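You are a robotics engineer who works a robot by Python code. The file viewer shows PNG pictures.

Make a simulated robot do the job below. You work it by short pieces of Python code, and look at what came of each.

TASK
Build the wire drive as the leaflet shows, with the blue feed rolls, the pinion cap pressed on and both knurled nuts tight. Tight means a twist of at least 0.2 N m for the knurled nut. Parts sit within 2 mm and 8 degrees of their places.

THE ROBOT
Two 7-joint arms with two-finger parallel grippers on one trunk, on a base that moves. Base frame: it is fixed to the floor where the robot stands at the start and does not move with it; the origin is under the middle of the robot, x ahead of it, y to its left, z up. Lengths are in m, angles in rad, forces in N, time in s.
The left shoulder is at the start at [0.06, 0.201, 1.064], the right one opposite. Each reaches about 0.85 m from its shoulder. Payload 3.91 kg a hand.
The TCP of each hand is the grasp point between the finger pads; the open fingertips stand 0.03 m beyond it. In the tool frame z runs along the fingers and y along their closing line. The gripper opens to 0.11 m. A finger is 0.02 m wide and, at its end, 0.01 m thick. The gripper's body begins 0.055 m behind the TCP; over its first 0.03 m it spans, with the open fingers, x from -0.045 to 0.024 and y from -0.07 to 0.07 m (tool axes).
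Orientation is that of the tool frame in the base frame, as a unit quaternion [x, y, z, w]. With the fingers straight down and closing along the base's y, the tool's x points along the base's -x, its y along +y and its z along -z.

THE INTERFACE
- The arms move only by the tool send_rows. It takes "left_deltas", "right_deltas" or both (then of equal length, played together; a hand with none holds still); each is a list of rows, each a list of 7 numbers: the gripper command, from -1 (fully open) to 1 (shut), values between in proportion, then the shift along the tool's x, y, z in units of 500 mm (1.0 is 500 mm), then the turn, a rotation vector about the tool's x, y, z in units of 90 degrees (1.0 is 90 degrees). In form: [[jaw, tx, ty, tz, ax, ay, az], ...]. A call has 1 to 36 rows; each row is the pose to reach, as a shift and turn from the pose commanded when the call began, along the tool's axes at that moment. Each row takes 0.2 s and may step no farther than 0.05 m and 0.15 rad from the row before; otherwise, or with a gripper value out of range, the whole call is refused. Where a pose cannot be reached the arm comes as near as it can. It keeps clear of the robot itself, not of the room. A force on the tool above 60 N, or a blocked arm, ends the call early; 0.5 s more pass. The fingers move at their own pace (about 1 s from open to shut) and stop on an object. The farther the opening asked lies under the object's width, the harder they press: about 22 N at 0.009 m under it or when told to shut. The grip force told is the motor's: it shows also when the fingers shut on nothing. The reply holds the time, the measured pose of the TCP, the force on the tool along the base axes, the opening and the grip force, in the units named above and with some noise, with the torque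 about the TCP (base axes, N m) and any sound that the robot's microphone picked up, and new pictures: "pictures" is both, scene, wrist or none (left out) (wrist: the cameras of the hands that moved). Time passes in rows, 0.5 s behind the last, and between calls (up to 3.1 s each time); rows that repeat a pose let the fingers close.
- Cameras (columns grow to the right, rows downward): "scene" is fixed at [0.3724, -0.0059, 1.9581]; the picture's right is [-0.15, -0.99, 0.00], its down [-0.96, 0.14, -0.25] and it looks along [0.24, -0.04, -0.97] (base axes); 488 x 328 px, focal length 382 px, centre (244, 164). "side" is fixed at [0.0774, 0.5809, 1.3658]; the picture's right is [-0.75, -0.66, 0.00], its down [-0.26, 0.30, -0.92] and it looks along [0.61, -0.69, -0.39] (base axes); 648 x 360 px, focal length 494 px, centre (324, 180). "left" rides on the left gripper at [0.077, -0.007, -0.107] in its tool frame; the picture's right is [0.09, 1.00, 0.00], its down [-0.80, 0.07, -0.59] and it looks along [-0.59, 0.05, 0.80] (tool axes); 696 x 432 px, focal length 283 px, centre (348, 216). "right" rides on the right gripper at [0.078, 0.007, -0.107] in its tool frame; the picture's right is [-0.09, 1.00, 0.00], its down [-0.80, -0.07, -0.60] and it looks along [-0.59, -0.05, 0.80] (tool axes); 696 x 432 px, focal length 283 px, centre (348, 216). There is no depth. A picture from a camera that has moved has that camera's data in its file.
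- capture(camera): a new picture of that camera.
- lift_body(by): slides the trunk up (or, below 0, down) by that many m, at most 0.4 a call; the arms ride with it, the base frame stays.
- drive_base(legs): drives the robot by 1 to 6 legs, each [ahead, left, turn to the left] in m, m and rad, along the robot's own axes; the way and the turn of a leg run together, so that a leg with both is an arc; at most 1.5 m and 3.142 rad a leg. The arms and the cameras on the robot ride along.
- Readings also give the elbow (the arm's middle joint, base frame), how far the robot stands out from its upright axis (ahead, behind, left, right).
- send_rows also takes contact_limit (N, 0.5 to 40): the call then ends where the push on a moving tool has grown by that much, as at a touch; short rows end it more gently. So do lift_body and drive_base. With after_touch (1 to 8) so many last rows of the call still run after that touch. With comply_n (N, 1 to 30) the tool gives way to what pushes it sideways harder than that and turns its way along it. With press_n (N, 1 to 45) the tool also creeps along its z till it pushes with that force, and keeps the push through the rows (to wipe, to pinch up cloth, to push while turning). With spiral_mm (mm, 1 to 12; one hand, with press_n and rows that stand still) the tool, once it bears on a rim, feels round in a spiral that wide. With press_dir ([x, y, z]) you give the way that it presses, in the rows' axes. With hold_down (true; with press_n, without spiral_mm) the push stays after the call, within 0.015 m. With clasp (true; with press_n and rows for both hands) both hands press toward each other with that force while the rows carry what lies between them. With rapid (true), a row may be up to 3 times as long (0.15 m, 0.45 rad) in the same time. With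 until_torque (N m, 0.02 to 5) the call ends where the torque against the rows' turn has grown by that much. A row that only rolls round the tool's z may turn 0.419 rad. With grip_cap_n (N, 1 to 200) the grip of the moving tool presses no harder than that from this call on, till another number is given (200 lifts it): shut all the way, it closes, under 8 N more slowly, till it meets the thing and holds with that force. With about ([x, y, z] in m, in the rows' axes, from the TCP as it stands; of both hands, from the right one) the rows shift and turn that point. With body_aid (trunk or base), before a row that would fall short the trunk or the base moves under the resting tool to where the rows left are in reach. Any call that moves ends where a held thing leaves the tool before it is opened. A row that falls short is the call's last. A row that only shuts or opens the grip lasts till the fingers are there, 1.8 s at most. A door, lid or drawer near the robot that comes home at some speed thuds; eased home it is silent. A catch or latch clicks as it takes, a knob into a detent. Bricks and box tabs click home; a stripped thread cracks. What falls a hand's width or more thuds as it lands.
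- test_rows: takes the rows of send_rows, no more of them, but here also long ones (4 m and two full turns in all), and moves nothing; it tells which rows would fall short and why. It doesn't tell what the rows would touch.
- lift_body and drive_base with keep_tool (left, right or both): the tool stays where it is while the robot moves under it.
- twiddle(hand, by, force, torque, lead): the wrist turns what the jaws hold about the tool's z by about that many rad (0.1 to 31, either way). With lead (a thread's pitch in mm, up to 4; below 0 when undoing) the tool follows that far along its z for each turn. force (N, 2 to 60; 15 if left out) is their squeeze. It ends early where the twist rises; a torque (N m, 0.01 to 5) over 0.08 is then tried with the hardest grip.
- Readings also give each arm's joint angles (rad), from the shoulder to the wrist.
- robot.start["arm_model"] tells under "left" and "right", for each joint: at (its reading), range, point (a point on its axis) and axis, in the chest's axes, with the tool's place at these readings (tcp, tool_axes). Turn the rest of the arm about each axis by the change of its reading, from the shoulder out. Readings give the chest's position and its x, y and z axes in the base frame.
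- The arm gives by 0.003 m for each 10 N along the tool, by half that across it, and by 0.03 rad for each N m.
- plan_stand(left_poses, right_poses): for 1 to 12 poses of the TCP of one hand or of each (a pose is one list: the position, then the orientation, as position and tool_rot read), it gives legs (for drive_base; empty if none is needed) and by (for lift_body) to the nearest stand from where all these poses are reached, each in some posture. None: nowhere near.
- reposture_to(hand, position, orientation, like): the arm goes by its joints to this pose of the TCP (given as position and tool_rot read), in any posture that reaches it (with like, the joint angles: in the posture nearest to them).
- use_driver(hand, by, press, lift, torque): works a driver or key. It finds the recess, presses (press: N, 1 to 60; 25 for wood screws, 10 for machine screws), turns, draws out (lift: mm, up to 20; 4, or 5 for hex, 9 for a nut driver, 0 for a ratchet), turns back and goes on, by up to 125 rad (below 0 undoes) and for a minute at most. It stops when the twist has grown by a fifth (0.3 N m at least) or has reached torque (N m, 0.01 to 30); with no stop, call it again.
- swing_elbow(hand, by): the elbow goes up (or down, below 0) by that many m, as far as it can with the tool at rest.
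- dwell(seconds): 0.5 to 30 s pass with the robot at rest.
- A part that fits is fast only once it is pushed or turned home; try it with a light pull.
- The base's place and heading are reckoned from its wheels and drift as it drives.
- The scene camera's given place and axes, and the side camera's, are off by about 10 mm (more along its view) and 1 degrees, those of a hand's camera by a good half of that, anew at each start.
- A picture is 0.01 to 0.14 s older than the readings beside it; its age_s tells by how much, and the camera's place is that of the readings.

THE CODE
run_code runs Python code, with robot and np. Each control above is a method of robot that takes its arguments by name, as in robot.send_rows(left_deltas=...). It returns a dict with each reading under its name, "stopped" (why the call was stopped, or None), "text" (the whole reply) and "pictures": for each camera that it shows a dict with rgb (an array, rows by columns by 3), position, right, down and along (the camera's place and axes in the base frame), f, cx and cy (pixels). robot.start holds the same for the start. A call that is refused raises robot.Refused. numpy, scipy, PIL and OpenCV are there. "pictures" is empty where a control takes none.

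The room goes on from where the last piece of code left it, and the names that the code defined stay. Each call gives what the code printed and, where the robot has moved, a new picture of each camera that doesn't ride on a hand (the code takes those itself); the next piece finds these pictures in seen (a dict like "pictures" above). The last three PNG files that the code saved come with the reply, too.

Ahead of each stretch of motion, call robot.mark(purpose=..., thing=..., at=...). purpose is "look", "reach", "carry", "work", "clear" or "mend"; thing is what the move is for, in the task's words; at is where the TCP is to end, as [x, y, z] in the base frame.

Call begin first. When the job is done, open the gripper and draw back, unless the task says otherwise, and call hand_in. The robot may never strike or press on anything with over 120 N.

Request:
begin()

```text
The code runs in /workdir/runs/start0.
clock: 0.0
left_position: [0.388, 0.2208, 1.2326]
left_tool_rot: [0.0, 1.0, 0.0, -0.001]
left_force: [0.7, -0.3, -0.9]
left_torque: [0.0, 0.0, 0.01]
left_width: 0.1099
left_finger_force: 0.0
left_joint angles: [-0.316, 0.098, 0.014, 1.401, -0.337, 1.749, 0.288]
left_elbow: [0.0926, 0.3081, 1.3806]
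right_position: [0.428, -0.1234, 1.2156]
right_tool_rot: [0.001, 1.0, 0.0, -0.001]
right_force: [0.9, -0.2, -0.3]
right_torque: [0.01, -0.01, 0.01]
right_width: 0.1101
right_finger_force: 0.0
right_joint angles: [-0.827, 0.339, -0.473, 1.297, -0.175, 1.667, 0.361]
right_elbow: [0.137, -0.2318, 1.3929]
trunk travel left (down, up): [-0.508, 0.082]
robot x, y, heading: [-0.0011, -0.0, 0.001]
stands out: [0.477, 0.287, 0.379, 0.301]
chest position: [0.0009, -0.0002, 1.0644]
chest axes: [[1.0, 0.0, -0.0014], [0.0, 1.0, -0.0003], [0.0014, 0.0003, 1.0]]
at 0 s; pictures: scene, side
```

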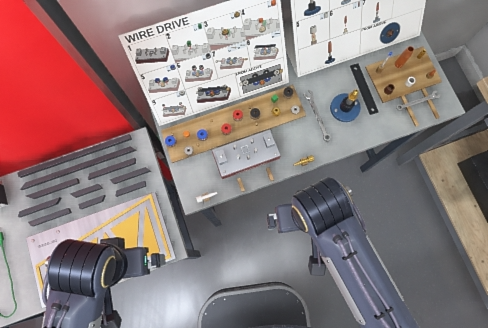

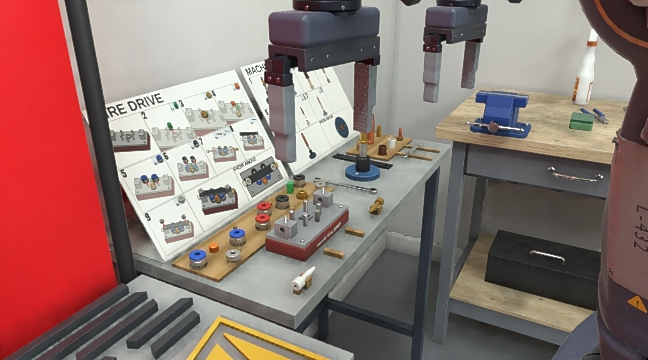

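```python
from PIL import Image
import numpy as np
print(robot.start.keys())
P={}
for c in ['scene','side','left','right']:
    r=robot.capture(camera=c)
    P[c]=r['pictures'][c]
    print(c,{k:v for k,v in P[c].items() if k!='rgb'})
def crop(p,box,s,name):
    im=Image.fromarray(p['rgb']).crop(box); im=im.resize((int(im.width*s),int(im.height*s)),Image.LANCZOS); im.save(name)
crop(P['scene'],(110,0,340,220),5,'a.png')
Image.fromarray(P['left']['rgb']).save('l.png');Image.fromarray(P['right']['rgb']).save('r.png')
print(robot.start['arm_model'])
```

```text
dict_keys(['stopped', 'text', 'clock', 'left_position', 'left_tool_rot', 'left_force', 'left_torque', 'left_width', 'left_finger_force', 'left_joint angles', 'left_elbow', 'right_position', 'right_tool_rot', 'right_force', 'right_torque', 'right_width', 'right_finger_force', 'right_joint angles', 'right_elbow', 'trunk travel left (down, up)', 'robot x, y, heading', 'stands out', 'chest position', 'chest axes', 'pictures', 'arm_model'])
scene {'position': array([ 0.3724, -0.0059,  1.9581]), 'right': array([-0.1453, -0.9894,  0.    ]), 'down': array([-0.9589,  0.1408, -0.2465]), 'along': array([ 0.2439, -0.0358, -0.9691]), 'f': 381.9, 'cx': 244.0, 'cy': 164.0, 'age_s': 0.112}
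side {'position': array([0.0774, 0.5809, 1.3658]), 'right': array([-0.7518, -0.6594,  0.    ]), 'down': array([-0.2588,  0.2951, -0.9198]), 'along': array([ 0.6065, -0.6914, -0.3925]), 'f': 494.5, 'cx': 324.0, 'cy': 180.0, 'age_s': 0.105}
left {'position': array([0.3094, 0.2142, 1.3405]), 'right': array([-8.690e-02,  9.962e-01,  1.000e-04]), 'down': array([0.8021, 0.0699, 0.5931]), 'along': array([ 0.5908,  0.0516, -0.8051]), 'f': 283.2, 'cx': 348.0, 'cy': 216.0, 'age_s': 0.091}
right {'position': array([ 0.3501, -0.1159,  1.3235]), 'right': array([ 8.780e-02,  9.961e-01, -1.000e-04]), 'down': array([ 0.8015, -0.0706,  0.5938]), 'along': array([ 0.5916, -0.0523, -0.8046]), 'f': 283.2, 'cx': 348.0, 'cy': 216.0, 'age_s': 0.107}
{'left': {'at': [-0.31573, 0.09791, 0.01449, 1.40167, -0.33737, 1.74899, 0.28798], 'range': [[-2.25147, 2.25147], [-1.46608, 2.05949], [-2.56563, 2.56563], [0.03491, 2.6529], [-2.86234, 2.86234], [-2.00713, 2.00713], [-3.00197, 3.00197]], 'point': [[0.0587, 0.1459, -0.1508], [0.0585, 0.2011, 0.0004], [0.0678, 0.2328, 0.0962], [0.0895, 0.3067, 0.32], [0.1837, 0.2788, 0.3378], [0.3838, 0.2195, 0.3758], [0.3839, 0.2195, 0.3058]], 'axis': [[-0.0013, 0.3426, 0.9395], [0.311, 0.893, -0.3252], [-0.0917, -0.3124, -0.9455], [0.3248, 0.8882, -0.325], [-0.9434, 0.2795, -0.1789], [0.2839, 0.9588, 0.0008], [-0.0018, -0.0003, 1.0]], 'slides': [False, False, False, False, False, False, False], 'tcp': [0.3842, 0.2196, 0.1708], 'tool_axes': [[-1.0, -0.0001, -0.0018], [-0.0001, 1.0, 0.0003], [0.0018, 0.0003, -1.0]]}, 'right': {'at': [-0.82694, 0.33894, -0.47246, 1.29695, -0.17453, 1.66731, 0.36216], 'range': [[-2.25147, 2.25147], [-1.46608, 2.05949], [-2.56563, 2.56563], [0.03491, 2.6529], [-2.86234, 2.86234], [-2.00713, 2.00713], [-3.00197, 3.00197]], 'point': [[0.0587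, -0.1465, -0.1509], [0.0585, -0.2017, 0.0002], [0.0812, -0.2112, 0.0986], [0.1341, -0.2334, 0.3281], [0.2271, -0.1982, 0.3379], [0.4245, -0.1234, 0.3588], [0.4246, -0.1234, 0.2888]], 'axis': [[0.0013, 0.3432, -0.9393], [-0.7362, 0.636, 0.2314], [0.2238, -0.0939, 0.9701], [-0.3649, 0.9149, 0.1727], [0.9306, 0.3526, 0.0982], [-0.3543, 0.9351, -0.0002], [0.0018, 0.0005, -1.0]], 'slides': [False, False, False, False, False, False, False], 'tcp': [0.4249, -0.1233, 0.1538], 'tool_axes': [[-1.0, 0.0, -0.0018], [0.0, 1.0, 0.0005], [0.0018, 0.0005, -1.0]]}}
at 0 s; pictures: a.png, l.png, r.png
```

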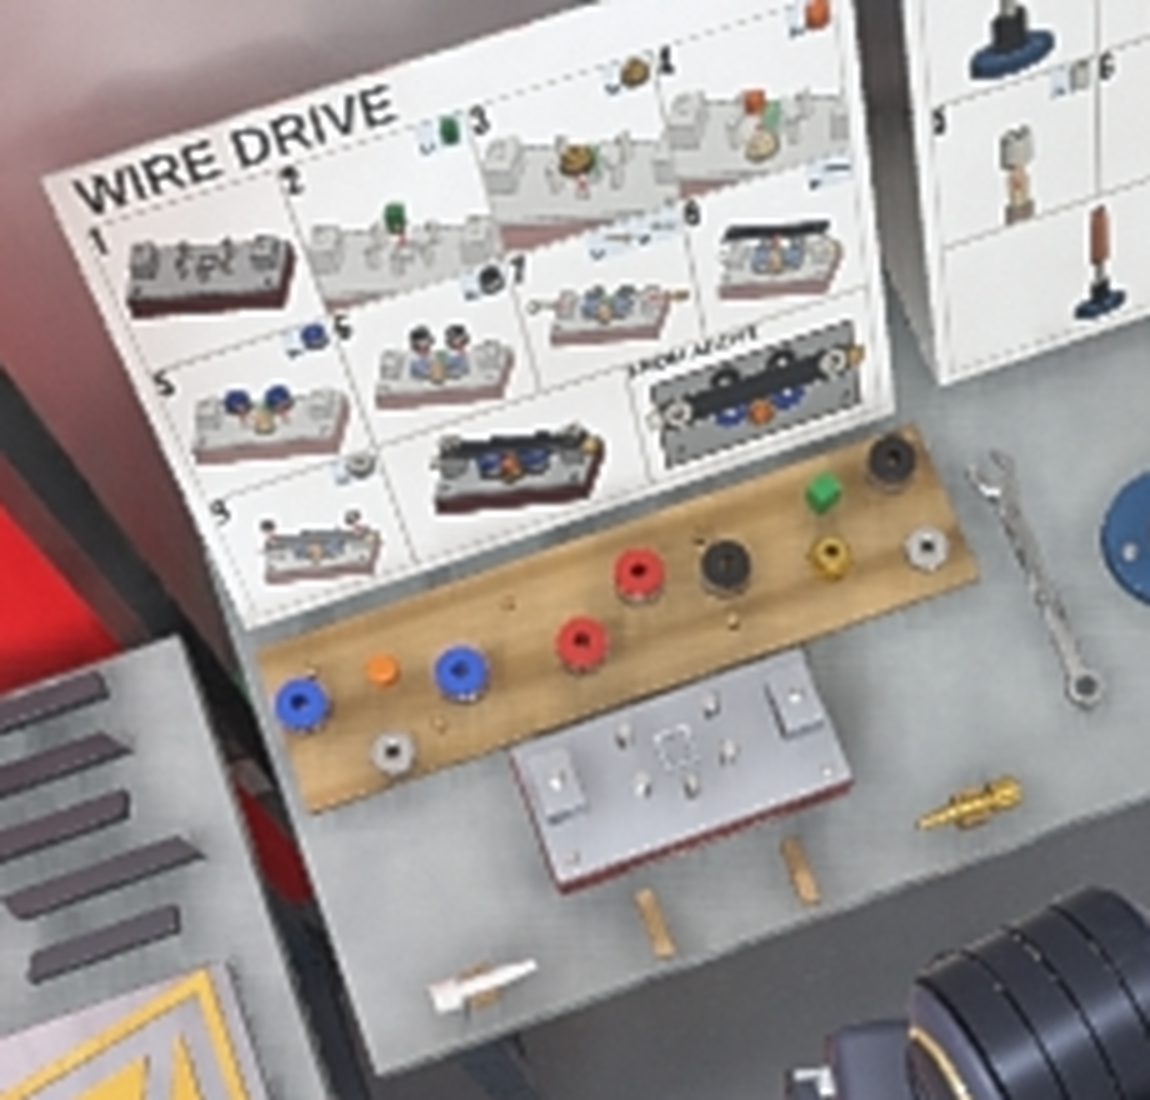

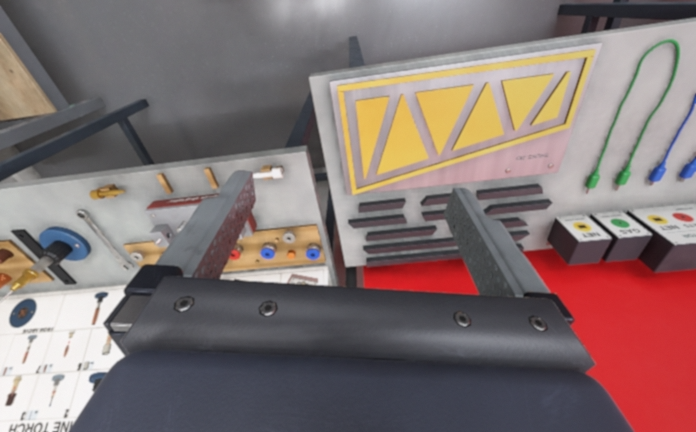

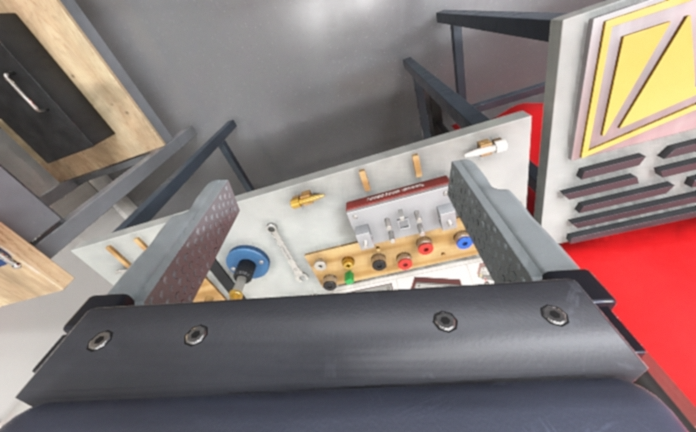

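```python
def avg(c,n=8):
    ps=[robot.capture(camera=c)['pictures'][c] for i in range(n)]
    p=dict(ps[-1]); p['rgb']=np.mean([q['rgb'].astype(float) for q in ps],0).round().astype(np.uint8)
    for k in ['position','right','down','along']: p[k]=np.mean([q[k] for q in ps],0)
    return p
S0=avg('scene');D0=avg('side')
print(robot.capture(camera='scene')['clock'])
crop(D0,(90,60,300,280),5,'a.png')
crop(D0,(160,130,440,310),4.5,'b.png')
crop(S0,(280,0,488,180),5,'c.png')
```

```text
Traceback (most recent call last):
  File "code2", line 8, in <module>
    print(robot.capture(camera='scene')['clock'])
          ~~~~~~~~~~~~~~~~~~~~~~~~~~~~~^^^^^^^^^
KeyError: 'clock'
at 0 s; pictures: none, as the robot has not moved
```

```python
crop(D0,(90,60,300,280),5,'a.png')
crop(D0,(160,130,440,310),4.5,'b.png')
crop(S0,(280,0,488,180),5,'c.png')
```

```text
at 0 s; pictures: a.png, b.png, c.png
```

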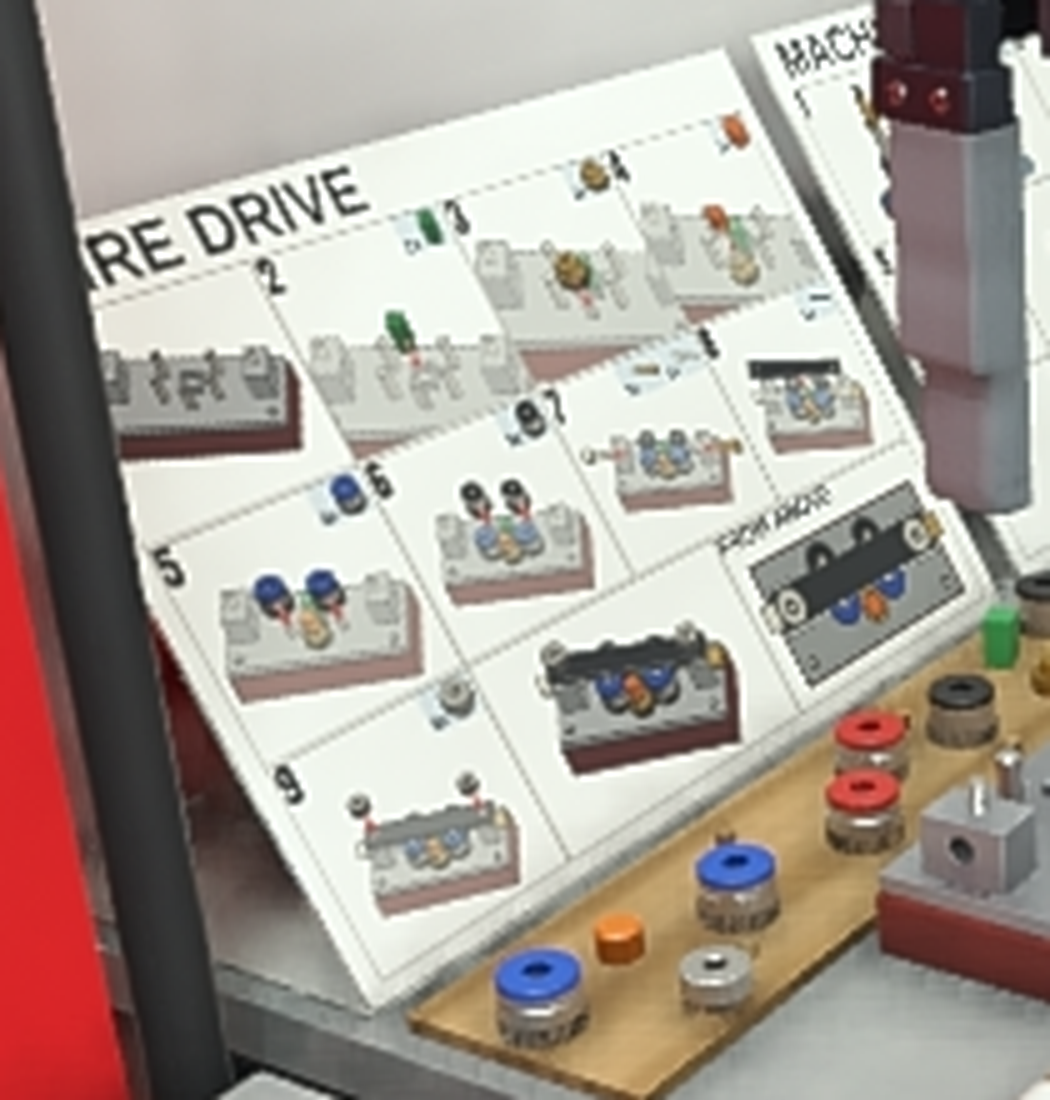

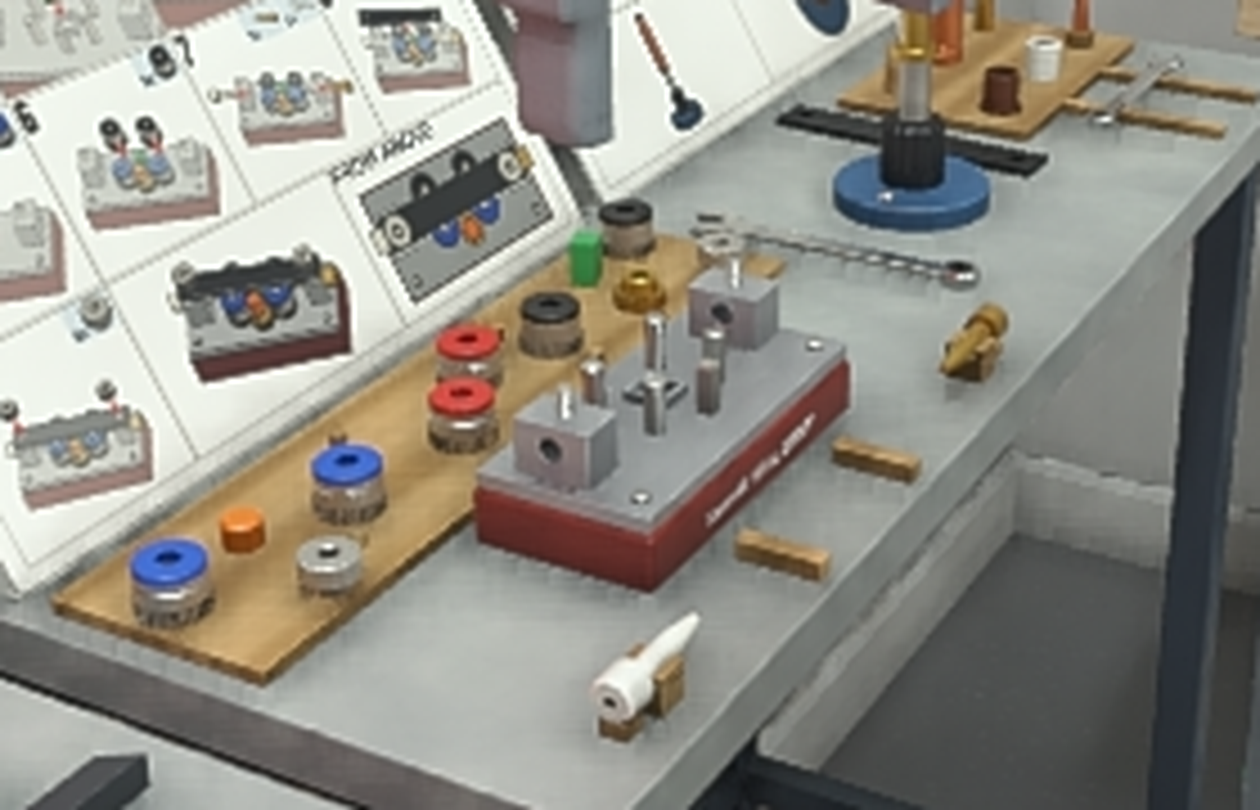

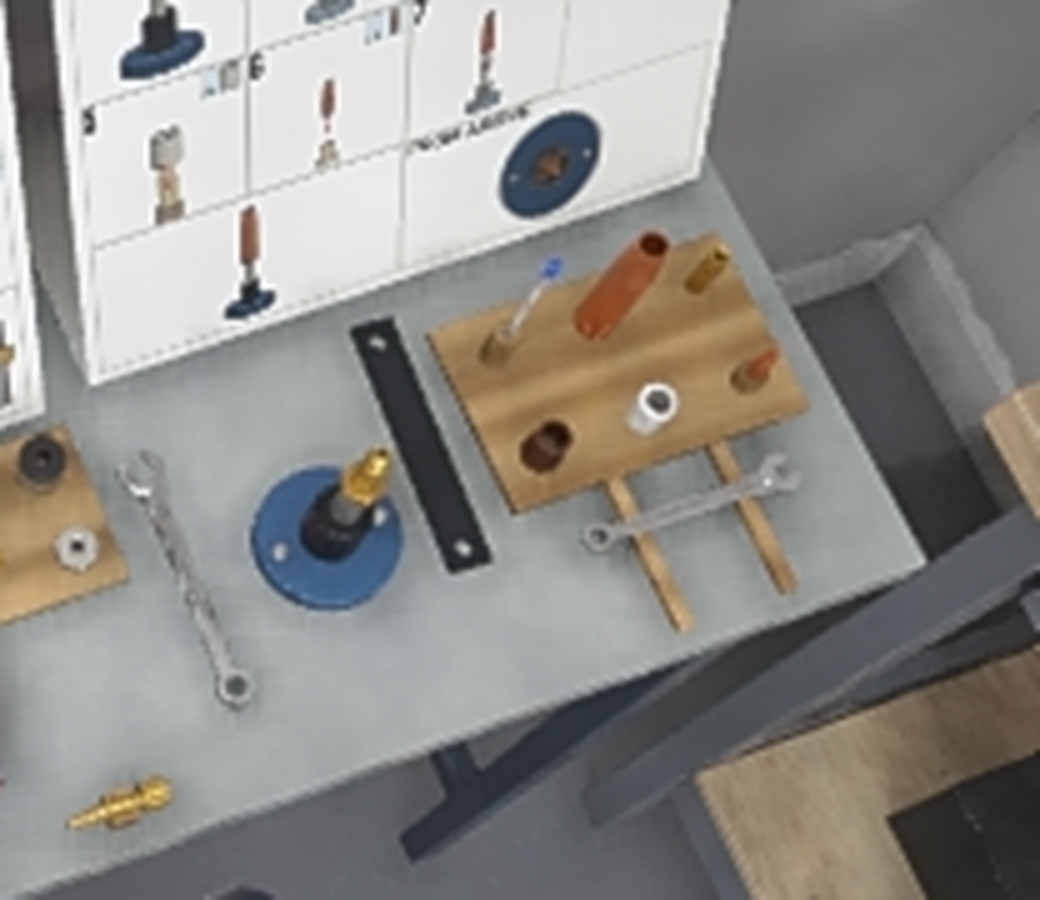

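```python
from scipy.spatial.transform import Rotation as Rot
from scipy.optimize import least_squares
np.set_printoptions(precision=4,suppress=True,linewidth=150)
def ray(p,u,v):
    d=p['along']+p['right']*(u-p['cx'])/p['f']+p['down']*(v-p['cy'])/p['f']
    return np.array(p['position']),d/np.linalg.norm(d)
def proj(p,X):
    d=np.asarray(X)-p['position']; z=d@p['along']
    return np.stack([p['cx']+p['f']*(d@p['right'])/z,p['cy']+p['f']*(d@p['down'])/z],-1)
def tri(obs):
    A=np.zeros((3,3));b=np.zeros(3)
    for p,uv in obs:
        o,d=ray(p,*uv);M=np.eye(3)-np.outer(d,d);A+=M;b+=M@o
    X=np.linalg.solve(A,b)
    return X,[np.round(proj(p,X)-uv,1) for p,uv in obs]
def onz(p,u,v,z):
    o,d=ray(p,u,v);return o+d*(z-o[2])/d[2]
sa=lambda x,y:np.array([110+x/5,y/5]); sb=lambda x,y:np.array([160+x/4.5,130+y/4.5]); sc=lambda x,y:np.array([280+x/5,y/5])
C={'blue1':(sa(301,703),sb(169,558)),'blue2':(sa(461,670),sb(347,462)),'red1':(sa(581,641),sb(461,394)),'red2':(sa(638,571),sb(467,339)),
'black1':(sa(726,563),sb(550,304)),'black2':(sa(892,458),sb(626,209)),'cap':(sa(382,667),sb(242,518)),'nut1':(sa(393,751),sb(328,551)),'nut2':(sa(927,548),sb(721,241)),
'studL':(sa(556,779),sb(565,391)),'studR':(sa(796,694),sb(735,258)),'green':(sa(824,489),sb(586,236)),'pinion':(sa(831,554),sb(639,276)),
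'scrL':(sa(573,856),sb(641,497)),'scrR':(sa(828,771),sb(815,345)),'wtip':(sa(537,965),sb(697,617)),'brH1':(sc(378,343),sb(812,118)),'brH2':(sc(464,547),sb(1018,157)),'ring':(sc(236,686),sb(960,272))}
for k,(a,b) in C.items(): print(k,*tri([(S0,a),(D0,b)]))
R0=avg('right');L0=avg('left')
crop(R0,(200,100,540,310),3.6,'a.png');crop(L0,(0,130,340,310),3.6,'b.png')
```

```text
blue1 [0.7416 0.1592 0.9   ] [array([-0.9, -0.7]), array([1.7, 0.5])]
blue2 [0.7477 0.0644 0.9011] [array([-0.8, -0.7]), array([1.5, 0.4])]
red1 [ 0.7547 -0.0072  0.9033] [array([-0.8, -0.7]), array([1.5, 0.4])]
red2 [ 0.793  -0.0461  0.904 ] [array([-0.8, -0.8]), array([1.5, 0.4])]
black1 [ 0.7902 -0.0981  0.9047] [array([-0.9, -0.8]), array([1.5, 0.4])]
black2 [ 0.8419 -0.206   0.9065] [array([-1., -1.]), array([1.6, 0.4])]
cap [0.7603 0.1111 0.8895] [array([-0.8, -0.6]), array([1.5, 0.4])]
nut1 [0.7062 0.1095 0.8948] [array([-0.7, -0.6]), array([1.4, 0.4])]
nut2 [ 0.7845 -0.2177  0.9007] [array([-1., -1.]), array([1.6, 0.3])]
studL [0.6618 0.0173 0.9461] [array([-0.8, -0.8]), array([1.6, 0.4])]
studR [ 0.6899 -0.1205  0.9512] [array([-0.9, -0.9]), array([1.7, 0.4])]
green [ 0.8273 -0.1618  0.9093] [array([-1.1, -1.1]), array([1.9, 0.4])]
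pinion [ 0.7899 -0.161   0.8982] [array([-1., -1.]), array([1.7, 0.4])]
scrL [0.6251 0.0136 0.9092] [array([-0.5, -0.5]), array([0.9, 0.2])]
scrR [ 0.6539 -0.1355  0.913 ] [array([-0.9, -1. ]), array([1.7, 0.3])]
wtip [0.5694 0.0422 0.89  ] [array([-0.3, -0.3]), array([0.7, 0.2])]
brH1 [ 0.8987 -0.431   0.8818] [array([-0.8, -0.9]), array([1.3, 0.3])]
brH2 [ 0.757  -0.4509  0.8865] [array([-0.9, -1.1]), array([1.6, 0.2])]
ring [ 0.6905 -0.2994  0.8835] [array([-0.7, -0.7]), array([1.2, 0.2])]
at 0 s; pictures: a.png, b.png
```

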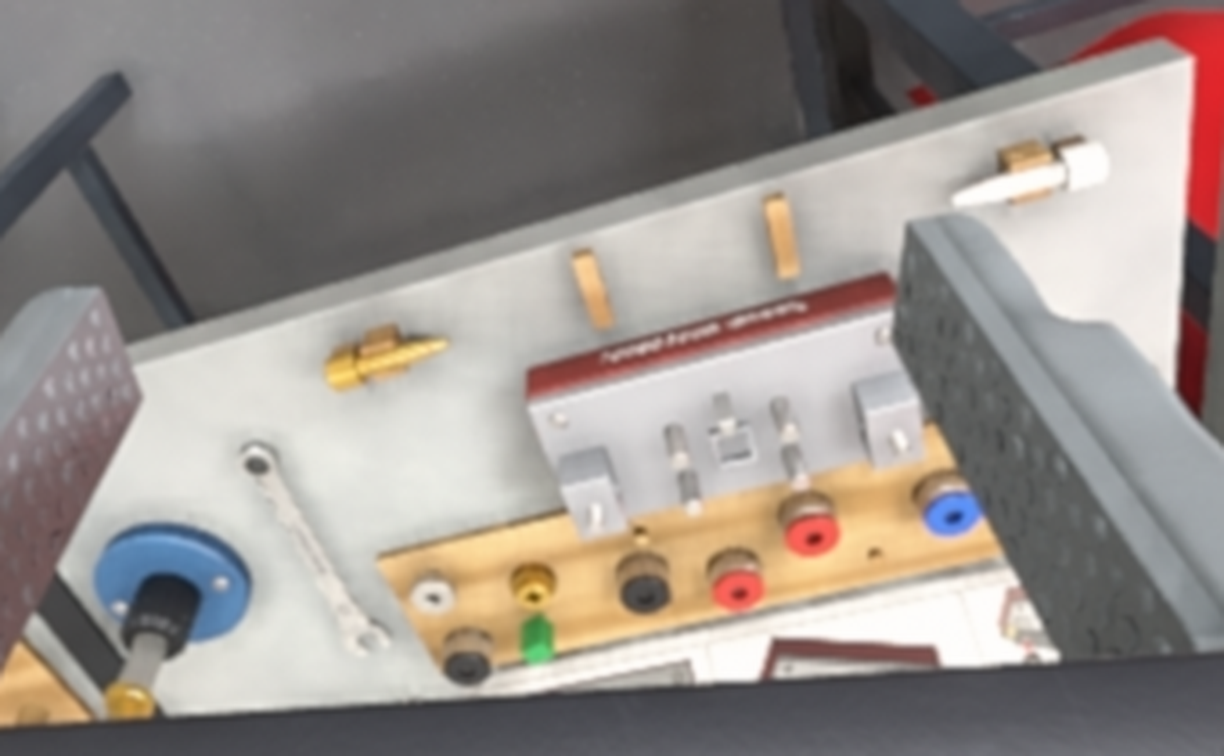

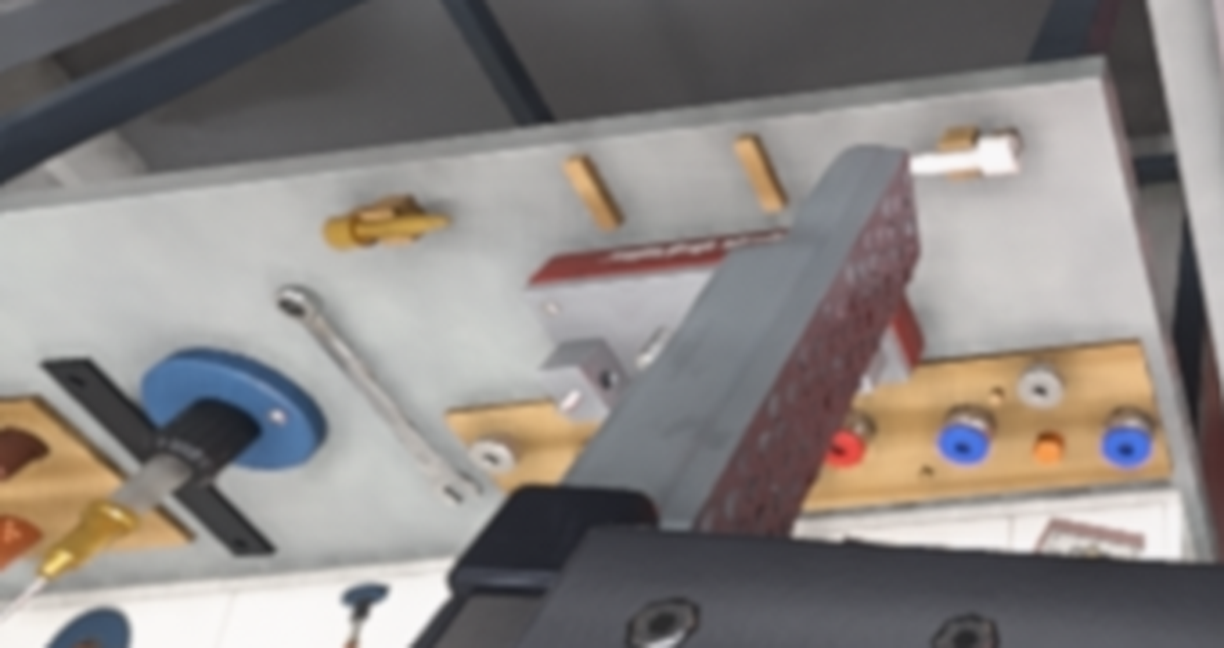

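```python
crop(S0,(100,100,400,328),4,'a.png');crop(D0,(0,0,648,360),2,'b.png');crop(R0,(340,0,696,260),3.4,'c.png')
```

```text
at 0 s; pictures: a.png, b.png, c.png
```

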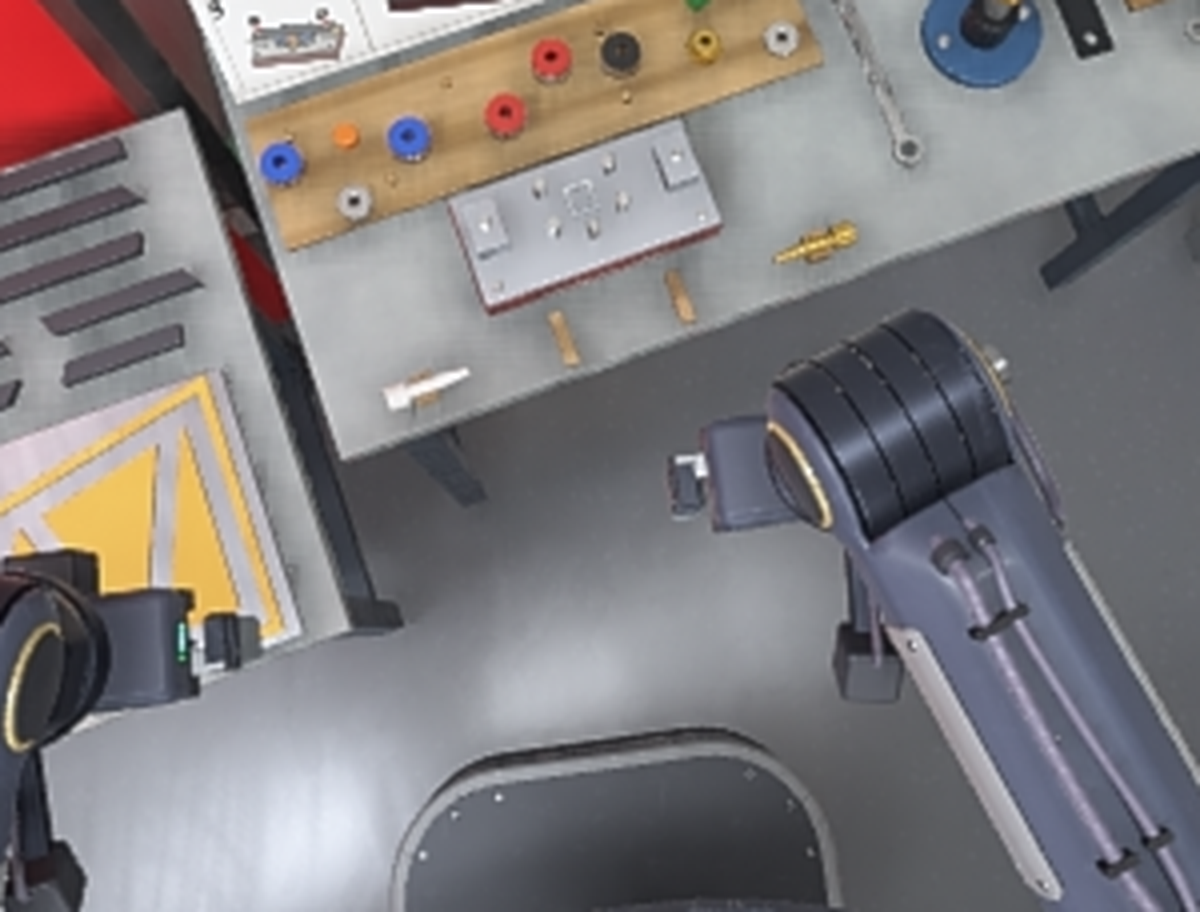

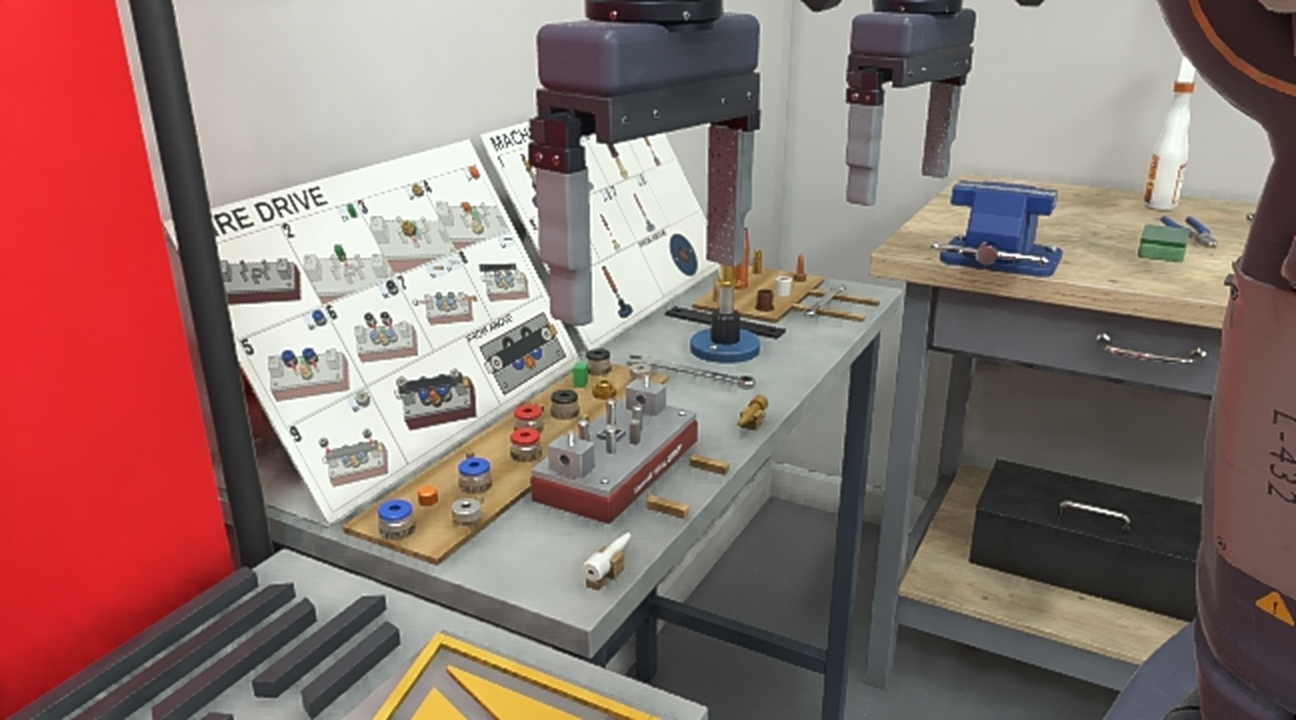

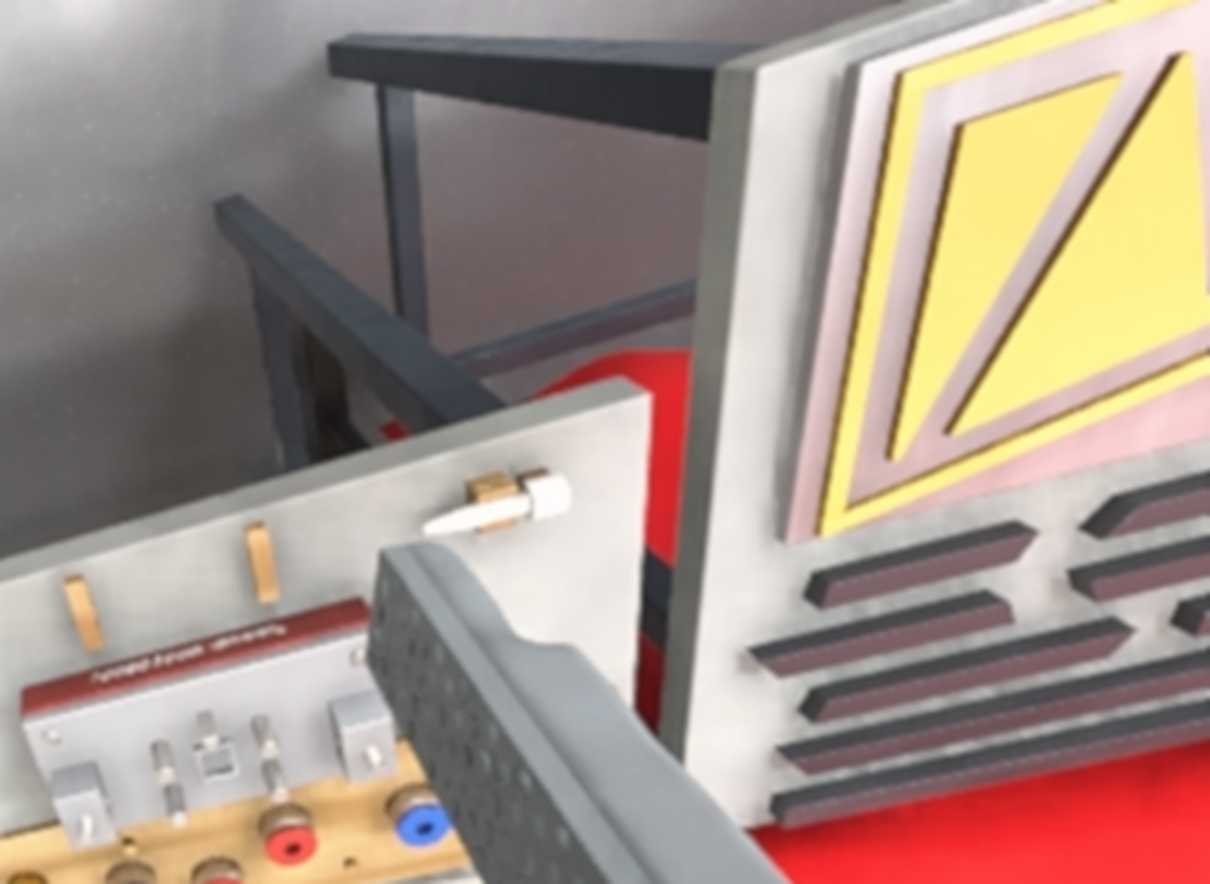

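```python
a=lambda x,y:np.array([100+x/4,100+y/4]); b=lambda x,y:np.array([x/2,y/2]); c=lambda x,y:np.array([340+x/3.4,y/3.4])
print('left bench corner',tri([(S0,a(353,632)),(R0,c(755,68)),(L0,(311,76))]))
print('left bench far corner',tri([(S0,a(181,110)),(D0,b(286,549))]))
print('bench FL corner',tri([(S0,a(344,460)),(R0,c(650,393)),(D0,b(590,632))]))
print('bench FR corner',tri([(S0,sc(926,565)),(D0,b(903,288))]))
print('left bench leg foot',onz(S0,*a(403,626),0),onz(R0,*c(330,42),0))
print('bench leg foot',onz(S0,*a(486,497),0),onz(R0,*c(216,203),0), onz(S0,*a(1050,290),0))
print('right bench corner',tri([(S0,(419,155)),(D0,b(872,253))]))
print('right bench leg',onz(D0,*b(880,688),0))
print('right bench edge',onz(S0,488,300,0.9),onz(D0,*b(1224,305),0.9))
print('leaflet',[tri([(S0,s),(D0,d)])[0] for s,d in [(sa(247,629),b(330,522)),(sa(893,411),b(577,358)),(sa(43,177),b(165,221))]])
for z in (0.2,0.3,0.4): print(z,[onz(S0,*a(*q),z)[:2] for q in [(392,880),(470,765),(720,728),(835,880)]])
print('torch top',tri([(S0,sc(378,460)),(R0,(200+125/3.6,100+712/3.6))]),tri([(S0,sc(280,552)),(D0,sb(885,197))]))
```

```text
left bench corner (array([0.3964, 0.1579, 0.87  ]), [array([-4.2,  3.2]), array([-6.6,  7.6]), array([-5.2, -1.3])])
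left bench far corner (array([0.8048, 0.2344, 0.8671]), [array([-0.7, -0.5]), array([1.4, 0.4])])
bench FL corner (array([0.5152, 0.1465, 0.879 ]), [array([-2.9,  2.5]), array([-6.2,  4.1]), array([ 1.1, -1.3])])
bench FR corner (array([ 0.7071, -0.7214,  0.8868]), [array([-1.4, -1.5]), array([2.1, 0.1])])
left bench leg foot [0.4259 0.2041 0.    ] [0.3962 0.2191 0.    ]
bench leg foot [0.569  0.0809 0.    ] [0.5447 0.0968 0.    ] [ 0.729  -0.6883  0.    ]
right bench corner (array([ 0.596 , -0.4667,  1.022 ]), [array([ -9.7, -10. ]), array([14.8, -0.1])])
right bench leg [ 0.7516 -0.8841  0.    ]
right bench edge [ 0.1818 -0.6244  0.9   ] [ 0.3272 -0.909   0.9   ]
leaflet [array([0.8012, 0.1905, 0.8755]), array([ 0.8844, -0.2148,  0.8846]), array([0.9464, 0.2227, 1.1362])]
0.2 [array([0.1583, 0.2256]), array([0.2628, 0.1275]), array([ 0.2613, -0.1498]), array([ 0.089 , -0.2459])]
0.3 [array([0.1705, 0.2125]), array([0.269 , 0.1199]), array([ 0.2676, -0.1416]), array([ 0.1051, -0.2322])]
0.4 [array([0.1826, 0.1993]), array([0.2753, 0.1123]), array([ 0.2739, -0.1334]), array([ 0.1213, -0.2186])]
torch top (array([ 0.7794, -0.3762,  0.9781]), [array([-1.2, -0.2]), array([-1.7, -0.1])]) (array([ 0.7684, -0.3385,  0.8925]), [array([-1.1, -1.2]), array([1.9, 0.3])])
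at 0 s; pictures: none, as the robot has not moved
```

```python
th=0.46; d=np.array([0.225,-0.122])
leg=Rot.from_euler('z',-th/2).apply([*d,0])[:2]/np.sinc(th/2/np.pi)
robot.mark(purpose='reach',thing='wire drive parts',at=[0.663,-0.042,1.216])
r=robot.drive_base(legs=[[float(leg[0]),float(leg[1]),th]])
print(r['text'])
R1=avg('right');L1=avg('left')
print(robot.capture(camera='right').keys(), robot.capture(camera='right')['text'])
ps=np.array([robot.capture(camera='right')['pictures']['right']['position'] for i in range(6)]);print(ps)
def show(p,name,box=None,s=1.8,flip=False):
    box=box or (0,0,p['rgb'].shape[1],p['rgb'].shape[0])
    im=Image.fromarray(p['rgb']).crop(box); im=im.resize((int(im.width*s),int(im.height*s)),Image.LANCZOS)
    if flip: im=im.rotate(180)
    im.save(name)
show(R1,'a.png');show(L1,'b.png')
```

```text
clock: 2.4
left_position: [0.4749, 0.2432, 1.2331]
left_tool_rot: [-0.221, 0.975, 0.0, 0.0]
left_force: [-0.1, 0.1, 1.2]
left_torque: [0.0, 0.03, 0.03]
left_width: 0.1099
left_finger_force: 0.1
left_joint angles: [-0.316, 0.099, 0.016, 1.4, -0.337, 1.751, 0.29]
left_elbow: [0.17, 0.1933, 1.3843]
right_position: [0.6592, -0.0481, 1.2154]
right_tool_rot: [-0.22, 0.975, 0.0, -0.001]
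right_force: [-0.4, 0.7, -0.2]
right_torque: [0.0, 0.02, 0.02]
right_width: 0.1101
right_finger_force: 0.1
right_joint angles: [-0.827, 0.339, -0.473, 1.297, -0.175, 1.669, 0.363]
right_elbow: [0.4414, -0.2753, 1.3934]
trunk travel left (down, up): [-0.508, 0.082]
robot x, y, heading: [0.2192, -0.1202, 0.446]
stands out: [0.477, 0.287, 0.379, 0.3]
chest position: [0.2208, -0.1199, 1.0631]
chest axes: [[0.9035, 0.4287, -0.0013], [-0.4287, 0.9035, -0.0003], [0.001, 0.0009, 1.0]]
dict_keys(['stopped', 'text', 'taken', 'pictures']) taken
[[ 0.5858 -0.0735  1.324 ]
 [ 0.5858 -0.0735  1.324 ]
 [ 0.5858 -0.0735  1.324 ]
 [ 0.5858 -0.0735  1.324 ]
 [ 0.5858 -0.0735  1.324 ]
 [ 0.5858 -0.0735  1.324 ]]
at 2 s; pictures: scene, side, a.png, b.png
```

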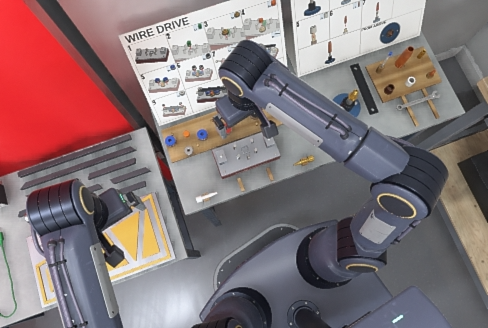

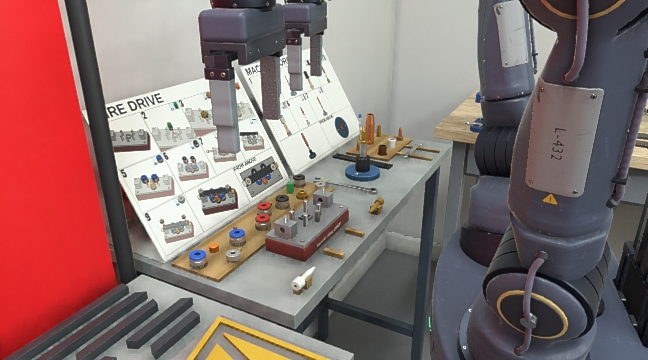

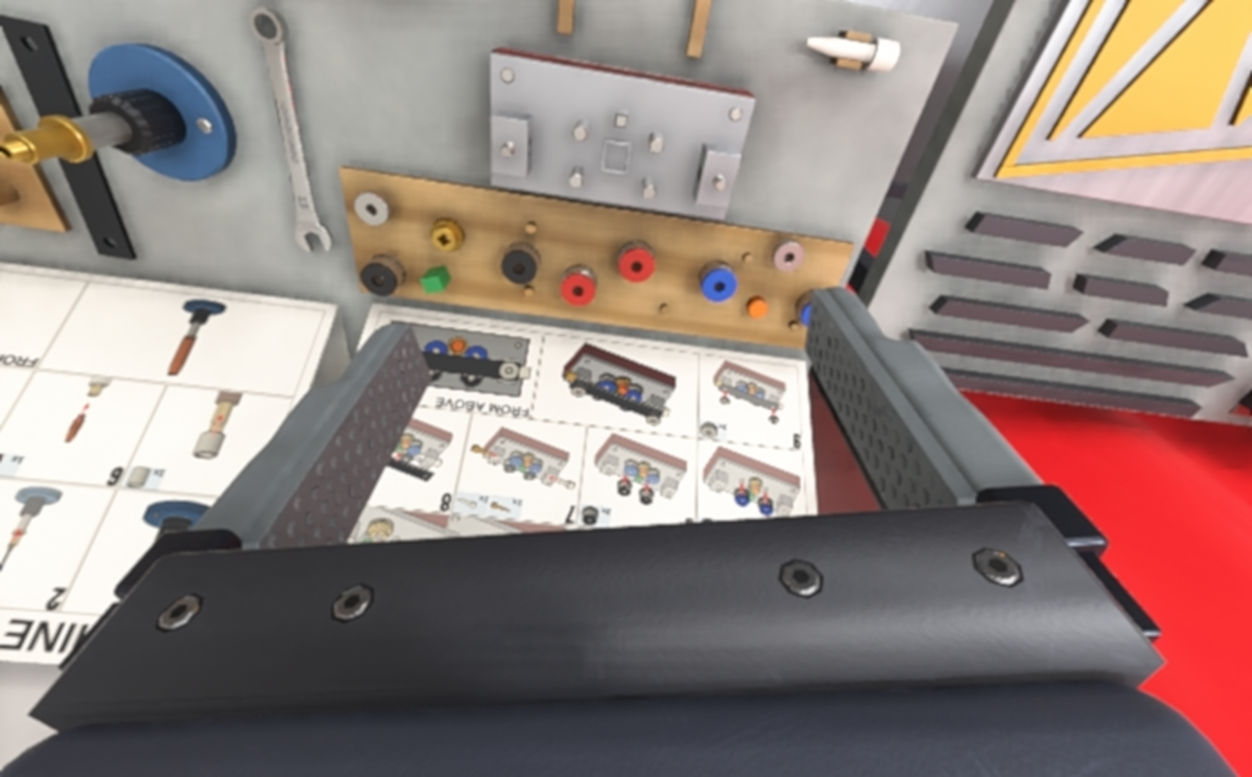

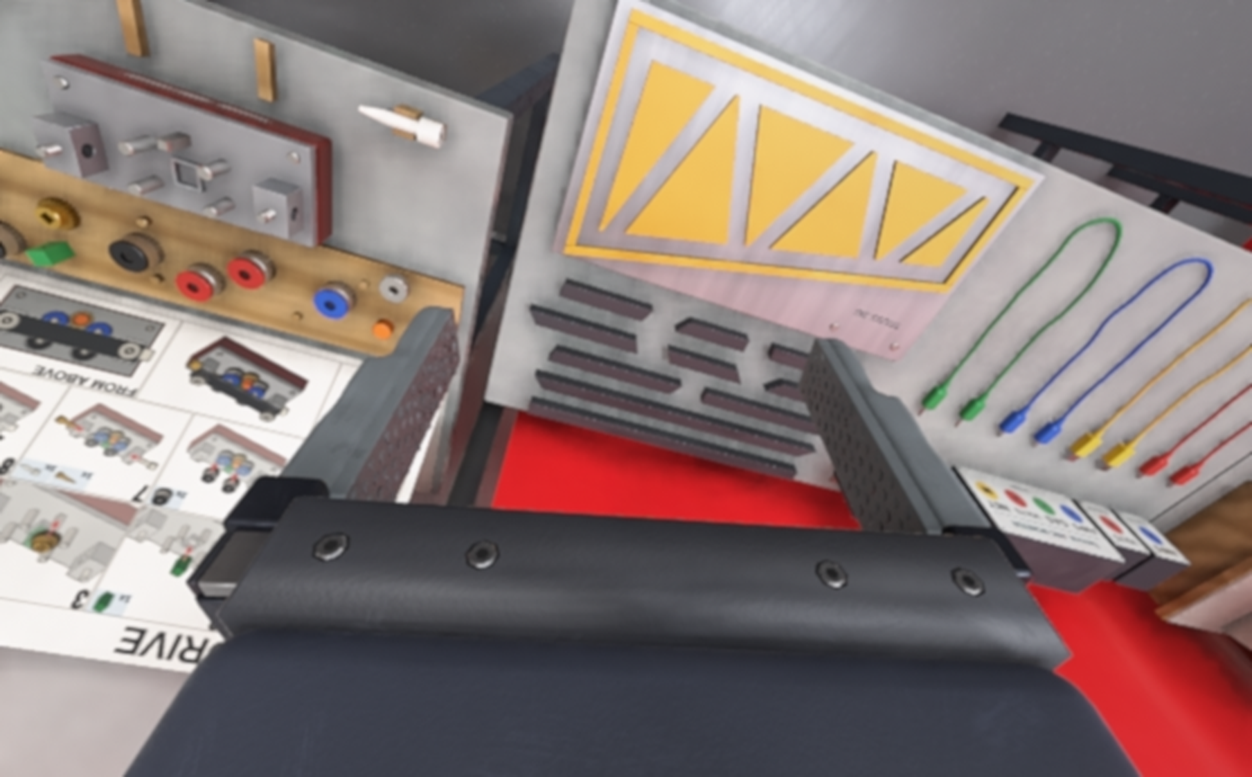

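```python
last=r
RD=[(robot.start,R0,L0),(r,R1,L1)]
show(R1,'a.png',(180,80,350,180),7);show(R1,'b.png',(260,10,450,135),6.5);show(R1,'c.png',(190,170,460,310),4.6,True)
print(r['right_tool_rot'],r['right_position'])
```

```text
[-0.22, 0.975, 0.0, -0.001] [0.6592, -0.0481, 1.2154]
at 2 s; pictures: a.png, b.png, c.png
```

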